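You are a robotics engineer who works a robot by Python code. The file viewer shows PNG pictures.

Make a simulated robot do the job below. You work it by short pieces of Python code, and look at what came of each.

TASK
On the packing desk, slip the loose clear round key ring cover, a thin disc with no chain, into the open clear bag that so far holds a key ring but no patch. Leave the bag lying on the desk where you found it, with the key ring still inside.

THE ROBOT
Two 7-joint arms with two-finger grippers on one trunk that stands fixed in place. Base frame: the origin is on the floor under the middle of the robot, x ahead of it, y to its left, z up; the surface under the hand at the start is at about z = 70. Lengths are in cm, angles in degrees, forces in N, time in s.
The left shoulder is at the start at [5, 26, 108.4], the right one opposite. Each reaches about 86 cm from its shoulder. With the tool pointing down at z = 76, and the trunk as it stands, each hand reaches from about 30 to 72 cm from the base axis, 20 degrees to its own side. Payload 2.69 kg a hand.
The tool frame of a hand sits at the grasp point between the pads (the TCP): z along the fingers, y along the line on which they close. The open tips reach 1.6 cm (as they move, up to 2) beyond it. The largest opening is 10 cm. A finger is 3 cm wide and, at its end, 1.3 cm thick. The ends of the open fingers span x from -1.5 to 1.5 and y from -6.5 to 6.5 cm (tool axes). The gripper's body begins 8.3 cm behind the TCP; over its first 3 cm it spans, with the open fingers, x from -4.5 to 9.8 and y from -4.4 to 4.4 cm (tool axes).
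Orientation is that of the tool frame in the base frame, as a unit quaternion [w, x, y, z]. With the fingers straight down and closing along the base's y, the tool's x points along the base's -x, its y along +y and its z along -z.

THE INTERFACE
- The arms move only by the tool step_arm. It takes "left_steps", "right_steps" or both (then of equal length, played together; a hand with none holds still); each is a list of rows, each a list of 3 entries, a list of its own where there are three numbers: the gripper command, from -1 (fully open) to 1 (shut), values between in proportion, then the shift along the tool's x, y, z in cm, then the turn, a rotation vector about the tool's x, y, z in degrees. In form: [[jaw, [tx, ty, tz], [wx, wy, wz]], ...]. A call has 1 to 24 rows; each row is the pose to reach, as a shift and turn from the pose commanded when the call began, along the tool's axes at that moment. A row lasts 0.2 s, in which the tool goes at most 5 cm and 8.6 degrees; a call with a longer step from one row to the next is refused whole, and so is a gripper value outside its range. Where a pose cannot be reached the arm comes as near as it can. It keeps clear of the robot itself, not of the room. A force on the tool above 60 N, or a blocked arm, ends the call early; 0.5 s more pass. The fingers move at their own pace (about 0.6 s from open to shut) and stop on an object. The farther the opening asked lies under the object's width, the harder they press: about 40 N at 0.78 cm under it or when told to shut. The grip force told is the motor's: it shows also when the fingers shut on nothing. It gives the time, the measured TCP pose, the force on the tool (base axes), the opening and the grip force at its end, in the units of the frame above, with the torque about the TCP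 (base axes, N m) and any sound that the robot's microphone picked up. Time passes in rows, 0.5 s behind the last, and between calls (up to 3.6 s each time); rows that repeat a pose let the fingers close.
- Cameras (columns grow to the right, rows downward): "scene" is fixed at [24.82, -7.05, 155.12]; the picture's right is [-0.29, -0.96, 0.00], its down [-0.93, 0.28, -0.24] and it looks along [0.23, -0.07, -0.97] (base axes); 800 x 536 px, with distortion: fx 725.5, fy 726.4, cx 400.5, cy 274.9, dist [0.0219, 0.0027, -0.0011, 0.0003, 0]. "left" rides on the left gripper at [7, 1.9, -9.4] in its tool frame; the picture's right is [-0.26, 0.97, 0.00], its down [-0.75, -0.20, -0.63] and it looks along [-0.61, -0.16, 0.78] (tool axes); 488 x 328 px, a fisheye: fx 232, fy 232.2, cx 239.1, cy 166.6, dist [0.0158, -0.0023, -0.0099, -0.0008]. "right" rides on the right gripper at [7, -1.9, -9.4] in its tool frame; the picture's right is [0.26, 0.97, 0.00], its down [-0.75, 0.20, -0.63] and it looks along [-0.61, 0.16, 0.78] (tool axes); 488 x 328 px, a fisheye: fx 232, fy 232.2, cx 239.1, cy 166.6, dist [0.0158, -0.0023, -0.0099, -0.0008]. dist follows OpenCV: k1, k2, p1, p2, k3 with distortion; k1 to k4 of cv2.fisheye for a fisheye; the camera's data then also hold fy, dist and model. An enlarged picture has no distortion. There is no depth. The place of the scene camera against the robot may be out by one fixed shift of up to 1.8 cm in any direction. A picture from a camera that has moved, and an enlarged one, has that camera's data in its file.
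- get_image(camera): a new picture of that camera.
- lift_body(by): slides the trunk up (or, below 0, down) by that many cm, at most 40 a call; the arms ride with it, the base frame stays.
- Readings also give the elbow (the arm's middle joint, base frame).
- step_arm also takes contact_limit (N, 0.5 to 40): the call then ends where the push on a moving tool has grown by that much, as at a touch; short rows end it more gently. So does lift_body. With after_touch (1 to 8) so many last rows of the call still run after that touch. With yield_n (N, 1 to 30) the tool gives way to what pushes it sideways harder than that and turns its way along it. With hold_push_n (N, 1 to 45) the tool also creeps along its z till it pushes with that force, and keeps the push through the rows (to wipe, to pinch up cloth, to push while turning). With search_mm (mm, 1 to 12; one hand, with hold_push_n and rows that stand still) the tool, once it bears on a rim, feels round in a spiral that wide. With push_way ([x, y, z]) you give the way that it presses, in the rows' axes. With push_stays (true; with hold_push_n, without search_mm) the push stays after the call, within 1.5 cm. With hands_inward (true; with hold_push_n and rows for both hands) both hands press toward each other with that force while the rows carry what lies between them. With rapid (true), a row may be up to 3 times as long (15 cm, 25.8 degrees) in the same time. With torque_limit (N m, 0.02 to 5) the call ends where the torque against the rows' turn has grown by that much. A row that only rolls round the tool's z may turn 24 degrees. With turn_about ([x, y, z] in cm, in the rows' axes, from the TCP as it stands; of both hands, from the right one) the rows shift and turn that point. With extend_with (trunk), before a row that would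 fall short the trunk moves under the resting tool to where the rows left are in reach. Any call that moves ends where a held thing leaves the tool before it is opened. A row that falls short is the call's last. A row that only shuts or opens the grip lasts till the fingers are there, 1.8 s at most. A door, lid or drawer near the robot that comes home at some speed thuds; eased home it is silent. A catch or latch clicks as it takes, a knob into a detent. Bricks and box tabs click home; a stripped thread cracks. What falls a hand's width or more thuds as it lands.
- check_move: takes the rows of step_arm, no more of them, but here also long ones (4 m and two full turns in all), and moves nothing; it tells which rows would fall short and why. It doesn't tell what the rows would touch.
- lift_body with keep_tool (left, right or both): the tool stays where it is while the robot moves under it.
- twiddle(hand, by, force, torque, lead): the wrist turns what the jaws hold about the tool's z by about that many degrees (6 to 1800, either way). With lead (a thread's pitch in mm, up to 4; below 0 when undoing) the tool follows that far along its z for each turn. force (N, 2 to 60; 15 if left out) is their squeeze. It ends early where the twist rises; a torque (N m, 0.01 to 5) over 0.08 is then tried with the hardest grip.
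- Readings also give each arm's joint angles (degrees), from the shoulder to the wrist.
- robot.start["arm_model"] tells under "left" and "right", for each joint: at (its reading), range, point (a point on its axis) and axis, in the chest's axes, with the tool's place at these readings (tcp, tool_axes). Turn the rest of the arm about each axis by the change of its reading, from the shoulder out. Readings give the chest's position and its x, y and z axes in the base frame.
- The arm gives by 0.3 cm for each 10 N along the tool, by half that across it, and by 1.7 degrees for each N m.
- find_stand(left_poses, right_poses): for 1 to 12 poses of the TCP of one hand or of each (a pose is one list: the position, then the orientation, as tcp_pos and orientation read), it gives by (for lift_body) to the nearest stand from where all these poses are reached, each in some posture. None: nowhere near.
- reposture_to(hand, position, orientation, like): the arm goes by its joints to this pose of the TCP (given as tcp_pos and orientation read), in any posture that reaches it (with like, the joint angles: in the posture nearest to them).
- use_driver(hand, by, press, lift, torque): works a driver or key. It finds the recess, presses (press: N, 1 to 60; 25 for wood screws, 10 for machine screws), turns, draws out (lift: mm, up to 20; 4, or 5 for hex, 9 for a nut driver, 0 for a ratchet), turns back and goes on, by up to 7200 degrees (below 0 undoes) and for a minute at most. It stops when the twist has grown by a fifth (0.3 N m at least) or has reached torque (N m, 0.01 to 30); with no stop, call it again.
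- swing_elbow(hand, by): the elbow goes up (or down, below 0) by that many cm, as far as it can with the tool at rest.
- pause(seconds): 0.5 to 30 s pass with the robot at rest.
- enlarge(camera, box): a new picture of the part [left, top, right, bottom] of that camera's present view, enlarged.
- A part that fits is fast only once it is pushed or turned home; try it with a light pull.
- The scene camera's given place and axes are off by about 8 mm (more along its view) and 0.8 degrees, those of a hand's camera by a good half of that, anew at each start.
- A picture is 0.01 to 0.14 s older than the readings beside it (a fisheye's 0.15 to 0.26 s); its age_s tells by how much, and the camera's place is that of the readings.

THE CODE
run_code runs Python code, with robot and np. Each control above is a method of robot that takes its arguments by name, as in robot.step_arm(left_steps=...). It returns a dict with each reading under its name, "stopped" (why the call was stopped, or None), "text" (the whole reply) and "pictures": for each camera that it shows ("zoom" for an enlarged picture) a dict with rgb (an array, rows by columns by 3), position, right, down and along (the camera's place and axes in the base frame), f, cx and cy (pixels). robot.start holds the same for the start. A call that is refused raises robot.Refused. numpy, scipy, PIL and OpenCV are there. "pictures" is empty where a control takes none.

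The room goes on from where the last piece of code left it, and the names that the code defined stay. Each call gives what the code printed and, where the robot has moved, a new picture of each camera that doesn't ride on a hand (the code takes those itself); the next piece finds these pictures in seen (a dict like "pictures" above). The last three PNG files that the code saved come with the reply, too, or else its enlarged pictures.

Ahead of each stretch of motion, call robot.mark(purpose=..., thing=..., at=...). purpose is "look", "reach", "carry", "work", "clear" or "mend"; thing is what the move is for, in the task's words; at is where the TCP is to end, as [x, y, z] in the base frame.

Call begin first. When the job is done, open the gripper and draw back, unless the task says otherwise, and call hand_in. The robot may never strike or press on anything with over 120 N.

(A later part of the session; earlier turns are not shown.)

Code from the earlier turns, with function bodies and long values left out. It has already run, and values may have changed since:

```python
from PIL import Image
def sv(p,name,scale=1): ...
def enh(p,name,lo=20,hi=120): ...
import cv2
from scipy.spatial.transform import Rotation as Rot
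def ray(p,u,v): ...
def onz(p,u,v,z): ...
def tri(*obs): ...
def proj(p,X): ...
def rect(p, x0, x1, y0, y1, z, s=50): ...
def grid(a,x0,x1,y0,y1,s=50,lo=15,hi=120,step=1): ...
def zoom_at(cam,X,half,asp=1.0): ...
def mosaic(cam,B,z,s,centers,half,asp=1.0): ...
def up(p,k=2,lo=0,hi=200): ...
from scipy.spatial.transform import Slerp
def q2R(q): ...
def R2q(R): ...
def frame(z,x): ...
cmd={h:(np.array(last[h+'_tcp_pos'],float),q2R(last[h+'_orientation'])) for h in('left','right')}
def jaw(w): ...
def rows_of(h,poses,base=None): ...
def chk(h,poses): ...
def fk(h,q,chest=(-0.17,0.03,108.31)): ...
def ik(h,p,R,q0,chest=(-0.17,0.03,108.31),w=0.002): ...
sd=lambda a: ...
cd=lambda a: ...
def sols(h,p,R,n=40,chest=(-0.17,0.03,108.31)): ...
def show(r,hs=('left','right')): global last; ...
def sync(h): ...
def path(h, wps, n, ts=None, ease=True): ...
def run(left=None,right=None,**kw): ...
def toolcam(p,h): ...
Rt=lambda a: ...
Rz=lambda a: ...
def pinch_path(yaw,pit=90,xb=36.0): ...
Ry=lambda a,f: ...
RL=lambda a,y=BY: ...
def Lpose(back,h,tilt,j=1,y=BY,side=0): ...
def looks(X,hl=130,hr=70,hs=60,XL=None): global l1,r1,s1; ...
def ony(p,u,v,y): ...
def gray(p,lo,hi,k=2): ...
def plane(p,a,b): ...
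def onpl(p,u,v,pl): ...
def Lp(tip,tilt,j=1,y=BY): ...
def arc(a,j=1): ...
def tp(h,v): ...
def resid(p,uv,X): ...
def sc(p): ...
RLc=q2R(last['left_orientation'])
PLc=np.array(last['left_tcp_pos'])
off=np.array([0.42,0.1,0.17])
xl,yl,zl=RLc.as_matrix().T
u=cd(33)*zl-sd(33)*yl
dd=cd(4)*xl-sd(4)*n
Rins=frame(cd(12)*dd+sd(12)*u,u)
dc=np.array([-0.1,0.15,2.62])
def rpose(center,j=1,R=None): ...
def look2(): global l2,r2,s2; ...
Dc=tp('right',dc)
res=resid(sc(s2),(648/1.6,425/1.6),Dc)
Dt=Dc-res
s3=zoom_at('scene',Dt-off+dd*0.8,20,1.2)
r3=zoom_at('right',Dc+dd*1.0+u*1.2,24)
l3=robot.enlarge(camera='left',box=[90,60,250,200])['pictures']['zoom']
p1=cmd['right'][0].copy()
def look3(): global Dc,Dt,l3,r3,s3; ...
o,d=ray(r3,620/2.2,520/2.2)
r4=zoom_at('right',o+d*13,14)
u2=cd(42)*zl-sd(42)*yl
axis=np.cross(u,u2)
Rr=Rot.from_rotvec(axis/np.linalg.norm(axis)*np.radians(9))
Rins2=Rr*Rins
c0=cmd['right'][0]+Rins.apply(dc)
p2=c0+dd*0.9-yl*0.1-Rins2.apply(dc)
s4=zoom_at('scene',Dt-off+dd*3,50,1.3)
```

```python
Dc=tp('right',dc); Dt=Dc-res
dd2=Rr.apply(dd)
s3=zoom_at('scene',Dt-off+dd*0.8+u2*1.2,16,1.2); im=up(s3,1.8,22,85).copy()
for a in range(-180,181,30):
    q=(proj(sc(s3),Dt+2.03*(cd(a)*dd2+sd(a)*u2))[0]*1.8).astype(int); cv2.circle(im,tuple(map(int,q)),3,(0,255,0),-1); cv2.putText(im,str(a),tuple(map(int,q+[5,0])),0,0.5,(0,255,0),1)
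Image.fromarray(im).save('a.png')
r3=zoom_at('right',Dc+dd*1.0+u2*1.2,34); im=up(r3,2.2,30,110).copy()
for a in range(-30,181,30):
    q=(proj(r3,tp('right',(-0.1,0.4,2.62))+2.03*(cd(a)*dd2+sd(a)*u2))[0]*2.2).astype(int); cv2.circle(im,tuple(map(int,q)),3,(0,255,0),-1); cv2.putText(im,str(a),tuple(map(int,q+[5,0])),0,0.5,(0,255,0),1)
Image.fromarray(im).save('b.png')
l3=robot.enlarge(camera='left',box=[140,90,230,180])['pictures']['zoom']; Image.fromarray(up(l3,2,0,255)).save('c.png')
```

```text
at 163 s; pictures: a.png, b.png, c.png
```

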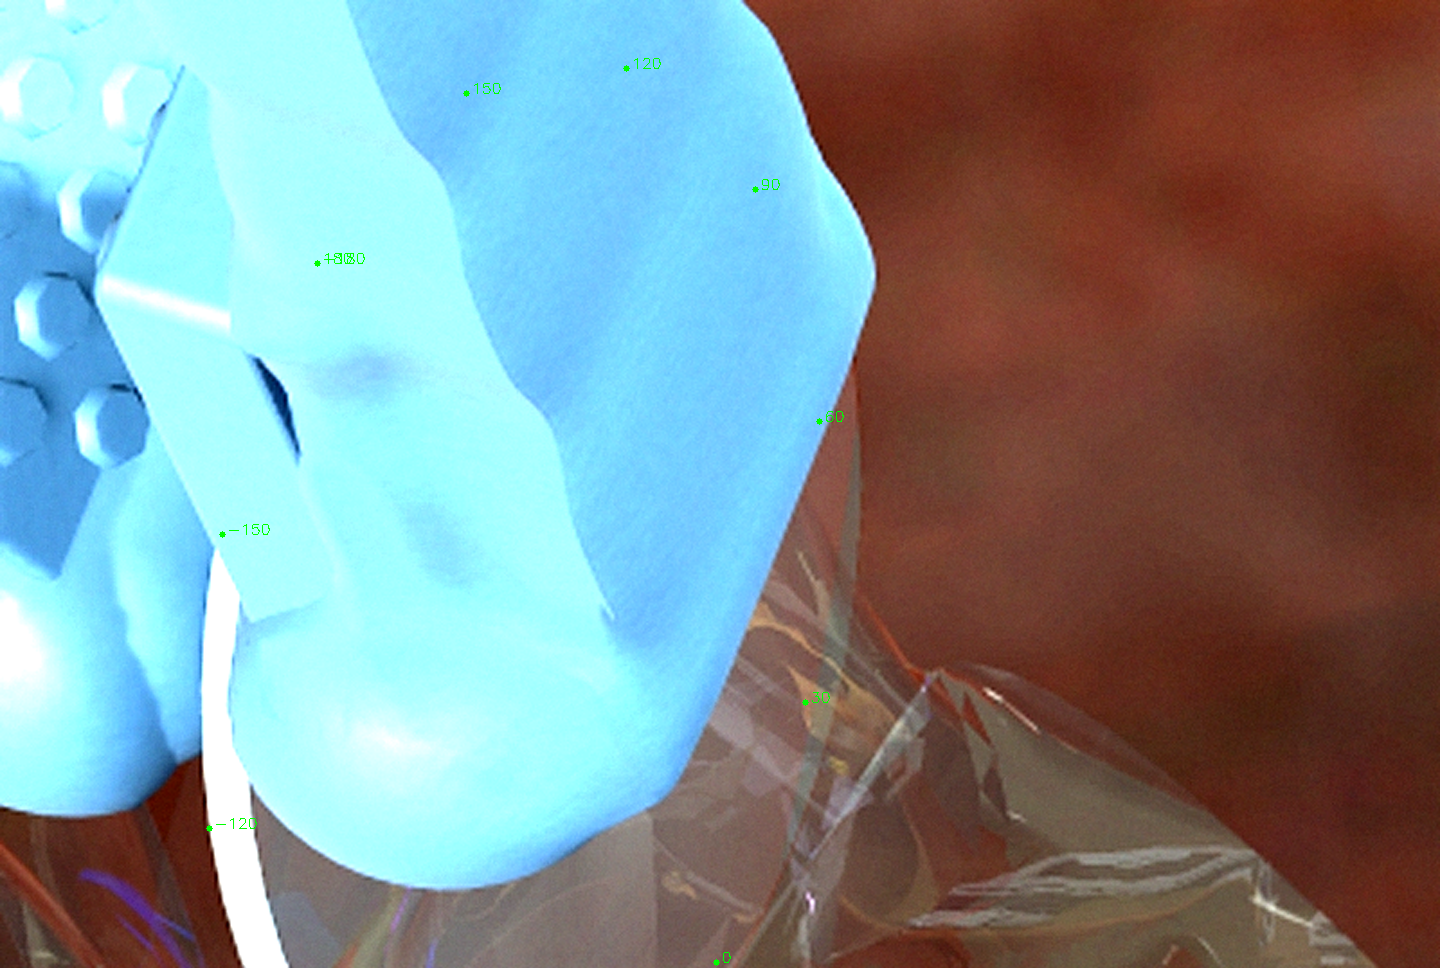

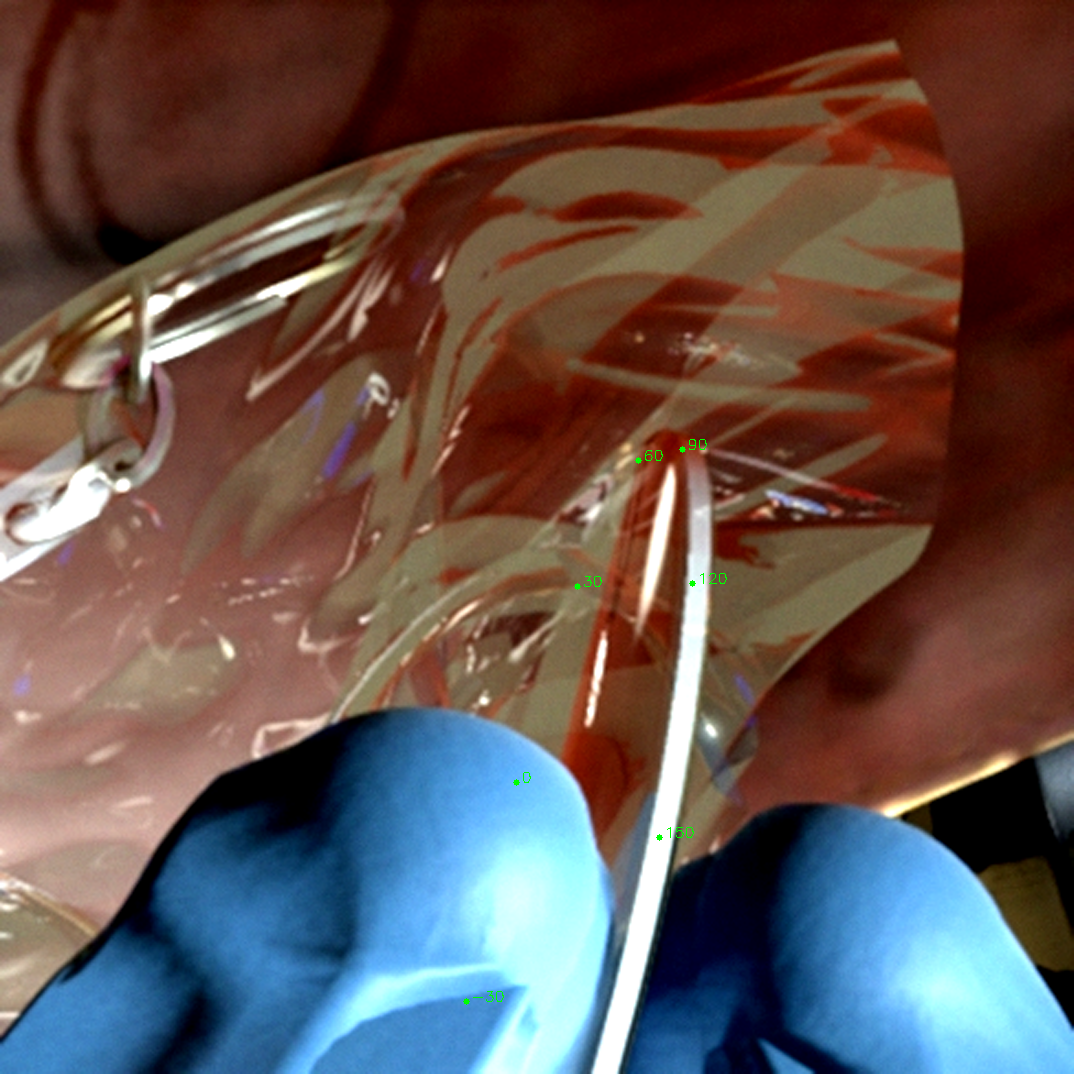

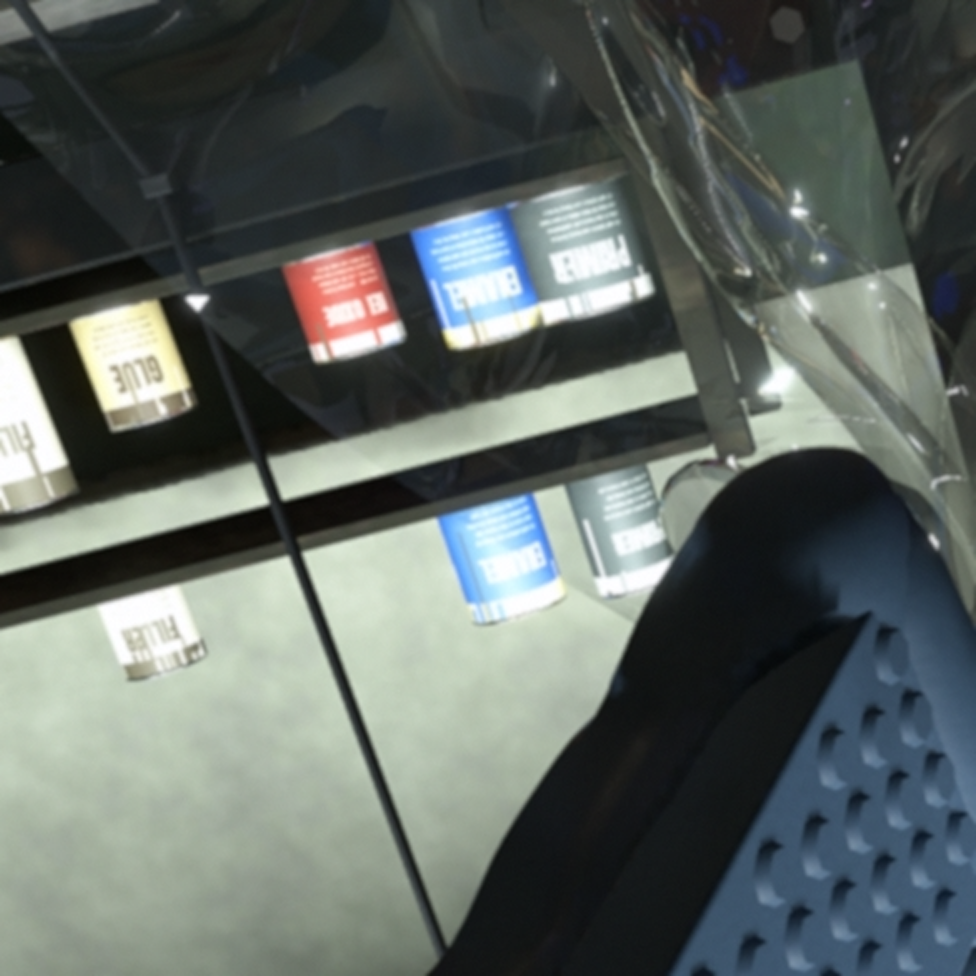

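```python
def inL(h,y,z): return PLc+RLc.apply([-h,y,z])
print('now',RLc.inv().apply(Dt-PLc))
cofs=(cmd['right'][0]+cmd['right'][1].apply(dc))-Dt   # commanded minus true centre
axn=axis/np.linalg.norm(axis)
def dpose(h,rad,az,j=1,y0=0.0):
    R=Rot.from_rotvec(axn*np.radians(az-33))*Rins
    return (inL(h,y0-rad*sd(az),1.2+rad*cd(az))+cofs-R.apply(dc),R,j)
w=dpose(3.6,2.0,37)
robot.mark(purpose='mend',thing='loose clear round key ring cover',at=[float(a) for a in w[0]])
r=run(right=path('right',[dpose(2.6,2.45,39),w],7))
look3()
s4=zoom_at('scene',Dt-off+dd*3,50,1.3); Image.fromarray(up(s4,1.6,20,110)).save('c.png')
```

```text
now [-1.62 -1.64  3.41]
t 164.6 stopped None
right [54.2, 0.71, 89.93] z [-0.17 -0.21 -0.96] F [-0.1, -0.1, -0.4] w 0.14 g 35.1 q [95.0, -7.5, -98.2, 47.0, 100.7, -102.7, -97.7]
["right joints allow a turn about the tool's z of: [270.0, -70.0]", 'chest position: [0.05, -0.05, 108.53]']
[array([-3.71, -1.12,  2.77]), array([-3.71, -0.01,  1.07]), array([-3.71, -2.22,  4.48]), array([-1.69, -1.24,  2.7 ])]
at 166 s; pictures: scene, a.png, b.png, c.png
```

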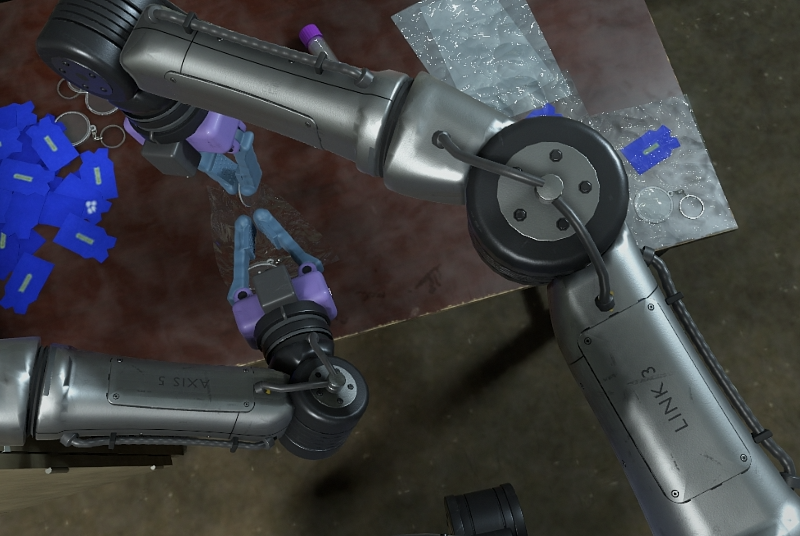

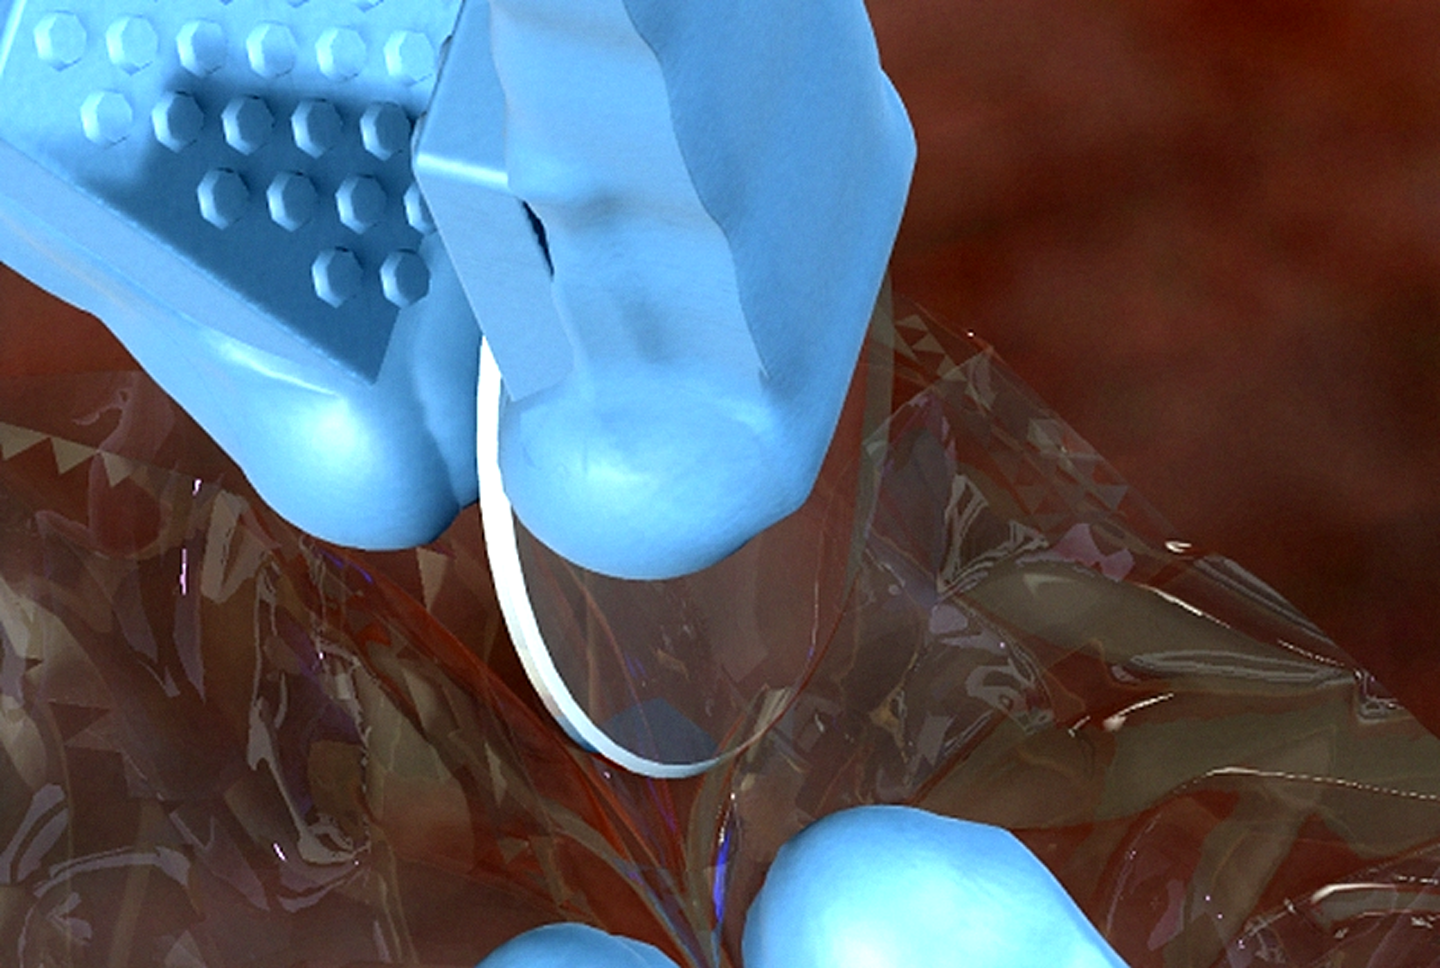

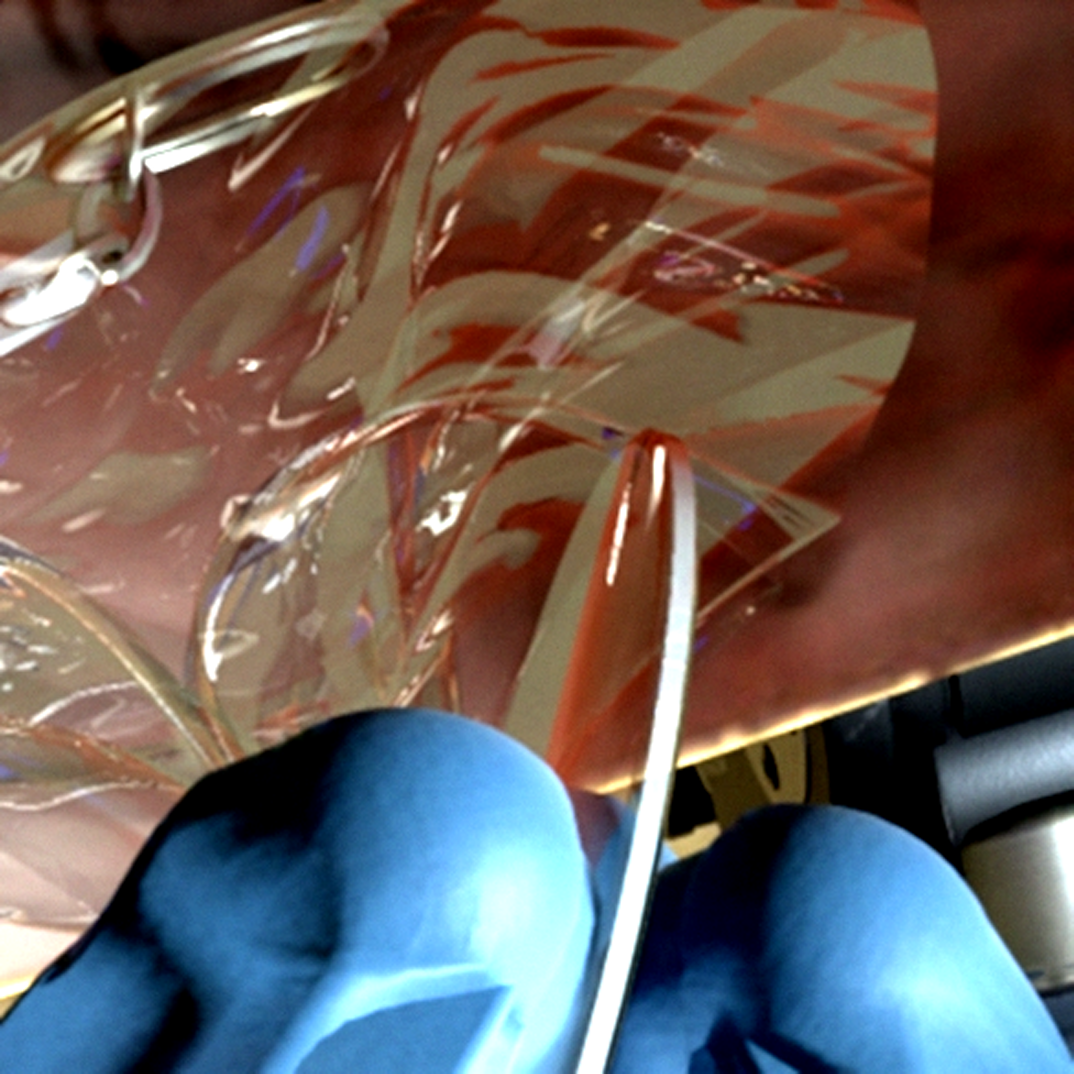

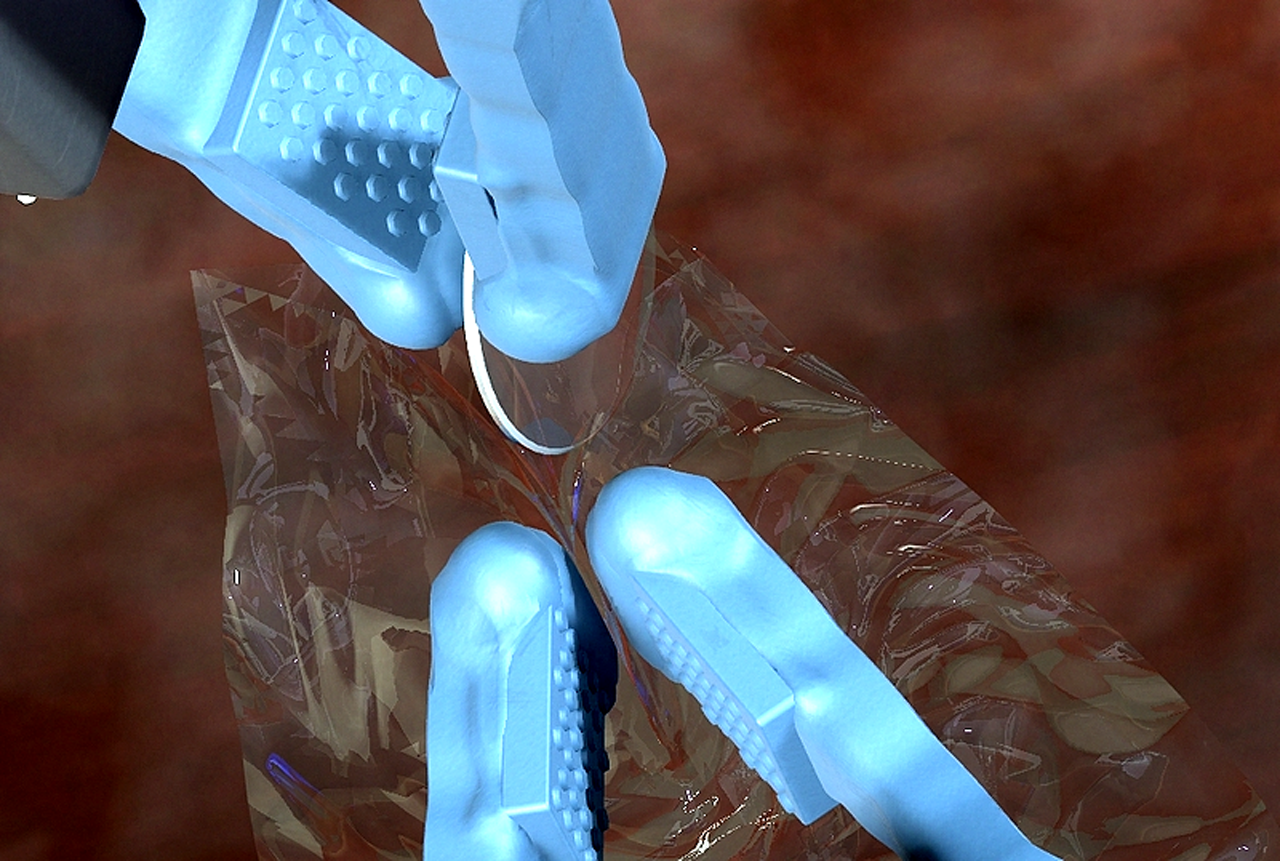

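```python
def rc(p):
    q=dict(p); q['position']=np.array(p['position'])+(Dt-tp('right',(-0.05,0.43,2.62))); return q
print('scene disc check',resid(sc(s3),(685/1.8,432/1.8),Dt))
X,e=tri((sc(s3),985/1.8,345/1.8),(rc(r3),840/2.2,520/2.2)); v=RLc.inv().apply(X-PLc); print('corner',v,e,'rad',np.hypot(v[1],v[2]-1.2),'az',np.degrees(np.arctan2(-v[1],v[2]-1.2)))
for nm,L in [('bot',[(760,480),(630,437),(540,405),(450,400),(330,440),(235,515),(198,650),(230,760)]),('top',[(700,620),(620,700),(570,780)])]:
    for uv in L:
        print(nm,[RLc.inv().apply(onpl(rc(r3),uv[0]/2.2,uv[1]/2.2,(inL(h,0,0),xl))-PLc) for h in (2.3,2.8)])
for uv in [(870,450),(800,600),(740,730),(700,830),(690,950)]:
    print('top/scene',[RLc.inv().apply(onpl(sc(s3),uv[0]/1.8,uv[1]/1.8,(inL(h,0,0),xl))-PLc) for h in (2.3,2.8)])
l4=robot.enlarge(camera='left',box=[220,100,330,210])['pictures']['zoom']; Image.fromarray(up(l4,2,0,230)).save('a.png')
```

```text
scene disc check [0.16 0.01 0.07]
corner [-2.47 -2.78  3.46] [0.08, 0.08] rad 3.5838533693475214 az 50.91754930825351
bot [array([-2.3 , -2.62,  3.72]), array([-2.8 , -2.57,  3.88])]
bot [array([-2.3 , -2.17,  4.12]), array([-2.8 , -2.14,  4.27])]
bot [array([-2.3 , -1.87,  4.41]), array([-2.8 , -1.85,  4.54])]
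bot [array([-2.3 , -1.53,  4.58]), array([-2.8 , -1.52,  4.71])]
bot [array([-2.3 , -1.01,  4.64]), array([-2.8 , -1.01,  4.77])]
bot [array([-2.3 , -0.51,  4.52]), array([-2.8 , -0.54,  4.65])]
bot [array([-2.3 , -0.13,  4.06]), array([-2.8 , -0.16,  4.21])]
bot [array([-2.3 , -0.04,  3.56]), array([-2.8 , -0.08,  3.72])]
top [array([-2.3 , -2.16,  3.26]), array([-2.8 , -2.13,  3.43])]
top [array([-2.3 , -1.71,  3.07]), array([-2.8 , -1.69,  3.25])]
top [array([-2.3 , -1.37,  2.83]), array([-2.8 , -1.36,  3.02])]
top/scene [array([-2.3 , -1.92,  3.21]), array([-2.8 , -1.94,  2.76])]
top/scene [array([-2.3 , -1.28,  2.4 ]), array([-2.8 , -1.31,  1.96])]
top/scene [array([-2.3 , -0.73,  1.71]), array([-2.8 , -0.77,  1.27])]
top/scene [array([-2.3 , -0.35,  1.17]), array([-2.8 , -0.38,  0.74])]
top/scene [array([-2.3 , -0.08,  0.42]), array([-2.8 , -0.12, -0.  ])]
at 166 s; pictures: a.png
```

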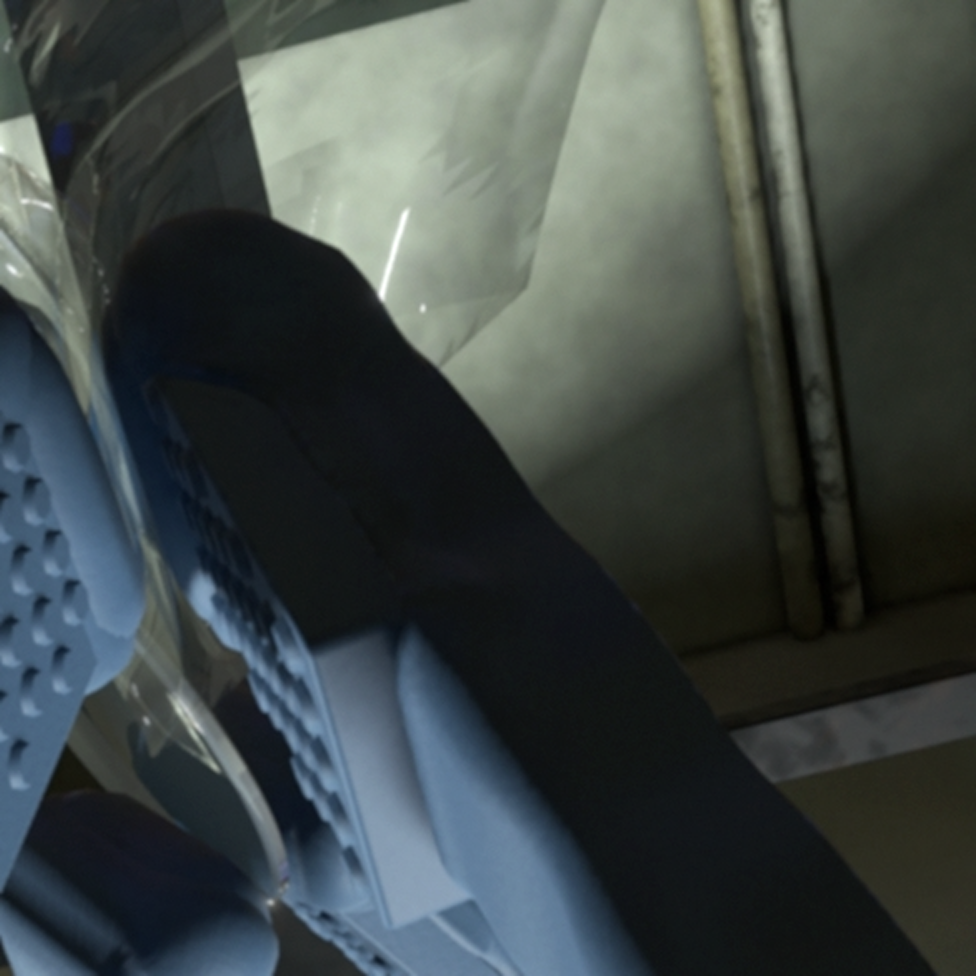

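```python
X,e=tri((sc(s4),190/1.6,268/1.6),(l4,527/2,287/2)); v=RLc.inv().apply(X-PLc); print('L corner',v,e,'rad',np.hypot(v[1],v[2]-1.2),'az',np.degrees(np.arctan2(-v[1],v[2]-1.2)))
for uv in [(180,760),(220,770)]:
    print([RLc.inv().apply(onpl(l4,uv[0]/2,uv[1]/2,(inL(h,0,0),xl))-PLc) for h in (1.8,2.3,2.8)])
s5=zoom_at('scene',inL(2.3,0.8,2.5)-off,24,1.2); Image.fromarray(up(s5,1.8,22,85)).save('a.png')
r5=zoom_at('right',inL(2.3,0.8,4)+res,50); Image.fromarray(up(r5,2.4,20,130)).save('b.png')
pl=robot.get_image(camera='left')['pictures']['left']; pr=robot.get_image(camera='right')['pictures']['right']
Image.fromarray(np.vstack([up(pl,2),up(pr,2)])).save('c.png')
```

```text
L corner [-2.54  2.82  6.15] [0.08, 0.08] rad 5.702498354322952 az -29.682604902658678
[array([-1.8 , -0.42,  0.01]), array([-2.3 , -0.55,  0.54]), array([-2.8 , -0.67,  1.08])]
[array([-1.8 , -0.15, -0.16]), array([-2.3 , -0.26,  0.36]), array([-2.8 , -0.37,  0.89])]
at 166 s; pictures: a.png, b.png, c.png
```

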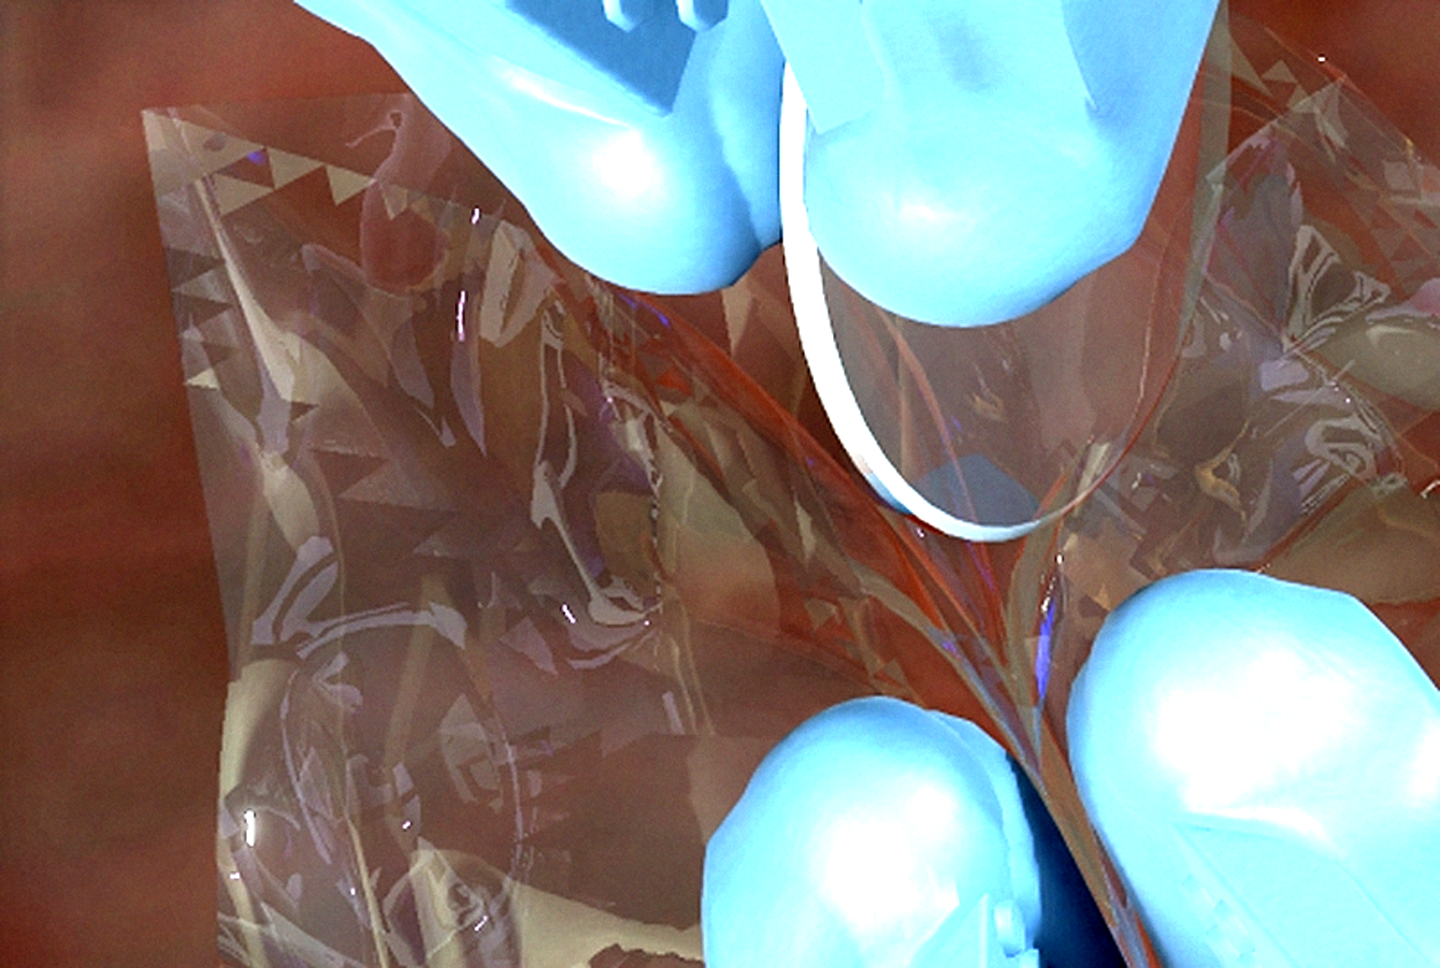

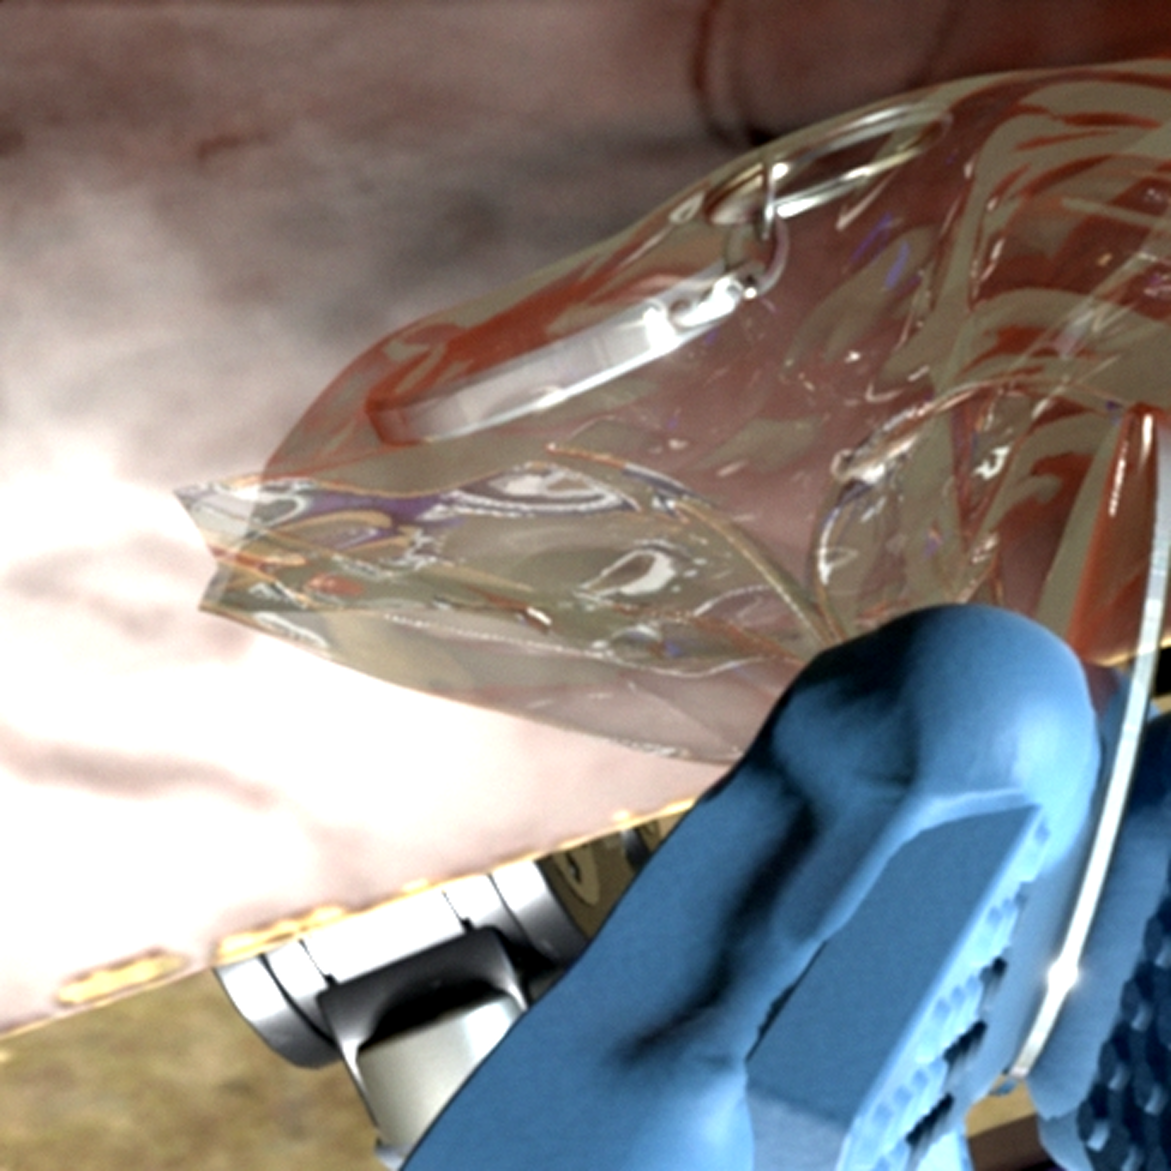

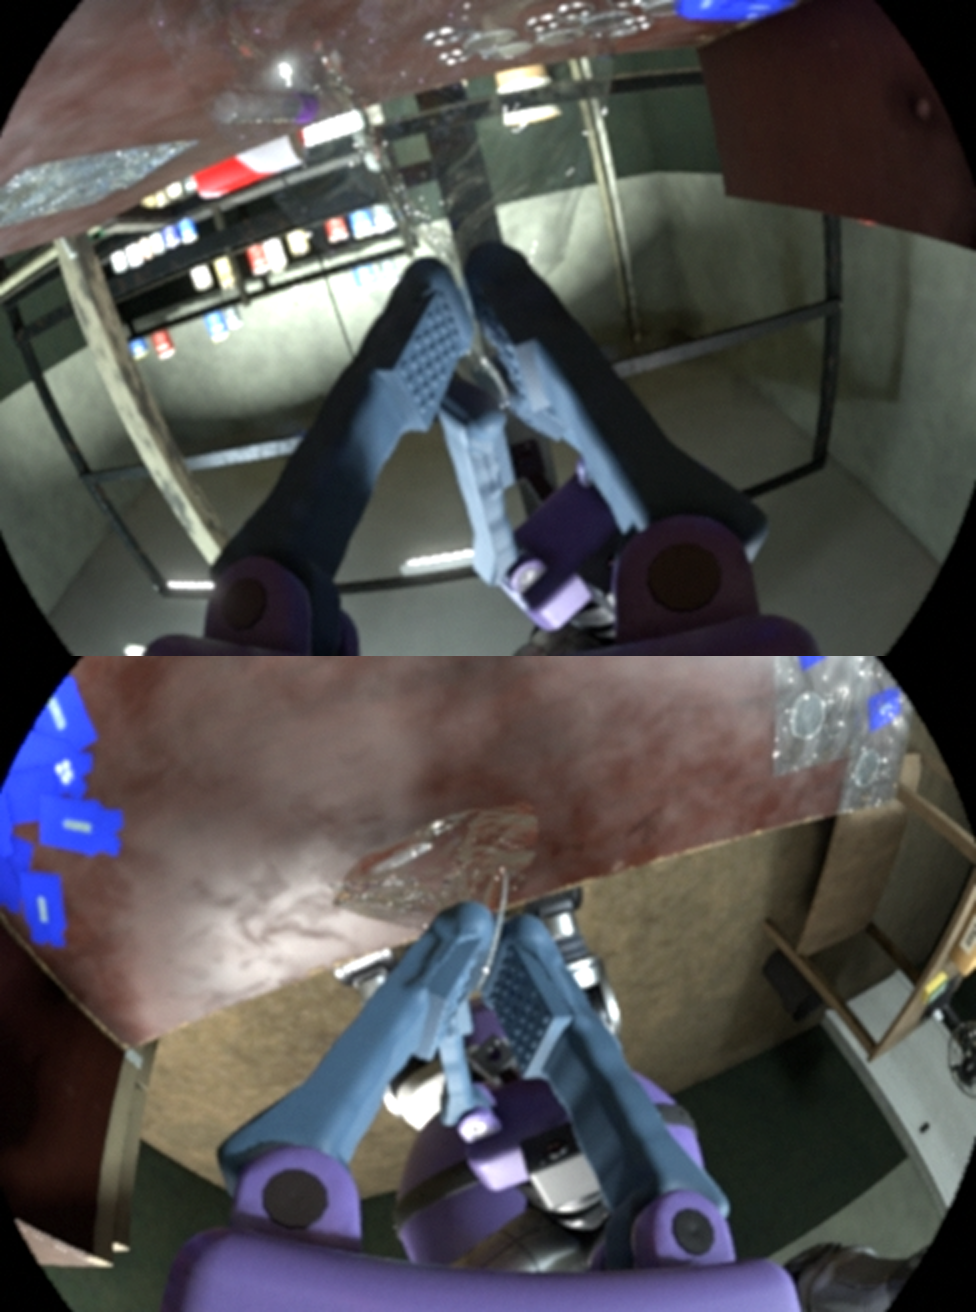

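```python
for nm,L in [('bot',[(175,490),(400,490),(550,450),(690,495),(800,600),(840,640)]),('top',[(220,530),(400,570),(600,610),(720,620),(800,660)])]:
    print(nm,[RLc.inv().apply(onpl(rc(r5),uv[0]/2.4,uv[1]/2.4,(inL(2.5,0,0),xl))-PLc)[1:] for uv in L])
print('top/scene',[RLc.inv().apply(onpl(sc(s5),uv[0]/1.8,uv[1]/1.8,(inL(2.5,0,0),xl))-PLc)[1:] for uv in [(142,108),(330,168),(510,225),(600,290),(740,410),(880,560),(980,690)]])
print('bot/scene',[RLc.inv().apply(onpl(sc(s5),uv[0]/1.8,uv[1]/1.8,(inL(2.5,0,0),xl))-PLc)[1:] for uv in [(400,93),(770,300),(900,510)]])
def RLp(az):   # az>0: toward the left pocket
    uu=cd(az)*zl+sd(az)*yl; nn=cd(az)*yl-sd(az)*zl; d_=cd(4)*xl+sd(4)*nn
    return frame(cd(10)*d_+sd(10)*uu,uu),uu,nn,d_
def lpose(h,y,z,az,j=1):
    R=RLp(az)[0]; return (inL(h,y,z)+cofs-R.apply(dc),R,j)
w=lpose(5.2,0.8,4.35,20)
sl=Slerp([0,1],Rot.concatenate([cmd['right'][1],w[1]])); Rm=sl(0.12)
PR=path('right',[(inL(5.2,-1.1,2.9)+cofs-Rm.apply(dc),Rm,1),w],14,ts=[0.25,1])
c=chk('right',PR+[lpose(1.5,0.9,3.55,21)])
if 'short' not in c['text']:
    robot.mark(purpose='mend',thing='loose clear round key ring cover',at=[float(a) for a in w[0]])
    r=run(right=PR)
    _,u,n,dd=RLp(20)
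    look3()
```

```text
bot [array([2.93, 6.  ]), array([1.81, 5.48]), array([0.94, 5.33]), array([0.34, 4.77]), array([0.03, 3.94]), array([-0.08,  3.62])]
top [array([2.82, 5.7 ]), array([2.04, 5.08]), array([1.12, 4.38]), array([0.51, 4.03]), array([0.19, 3.61])]
top/scene [array([2.91, 6.16]), array([2.12, 5.31]), array([1.37, 4.5 ]), array([1.06, 3.87]), array([0.61, 2.79]), array([0.22, 1.55]), array([-0.02,  0.54])]
bot/scene [array([1.67, 5.61]), array([0.28, 3.39]), array([0.04, 1.8 ])]
every row is in reach
t 169.1 stopped None
right [55.82, 2.25, 90.97] z [-0.2   0.1  -0.98] F [-0.1, 0.3, 0.3] w 0.14 g 35.4 q [92.6, -1.5, -89.7, 48.7, 104.1, -94.6, -154.4]
["right joints allow a turn about the tool's z of: [330.0, -10.0]", 'chest position: [0.06, 0.03, 108.4]']
[array([-5.24,  0.91,  4.31]), array([-5.24,  0.22,  2.4 ]), array([-5.24,  1.61,  6.22]), array([-3.21,  1.05,  4.26])]
at 169 s; pictures: scene, a.png, b.png, c.png
```

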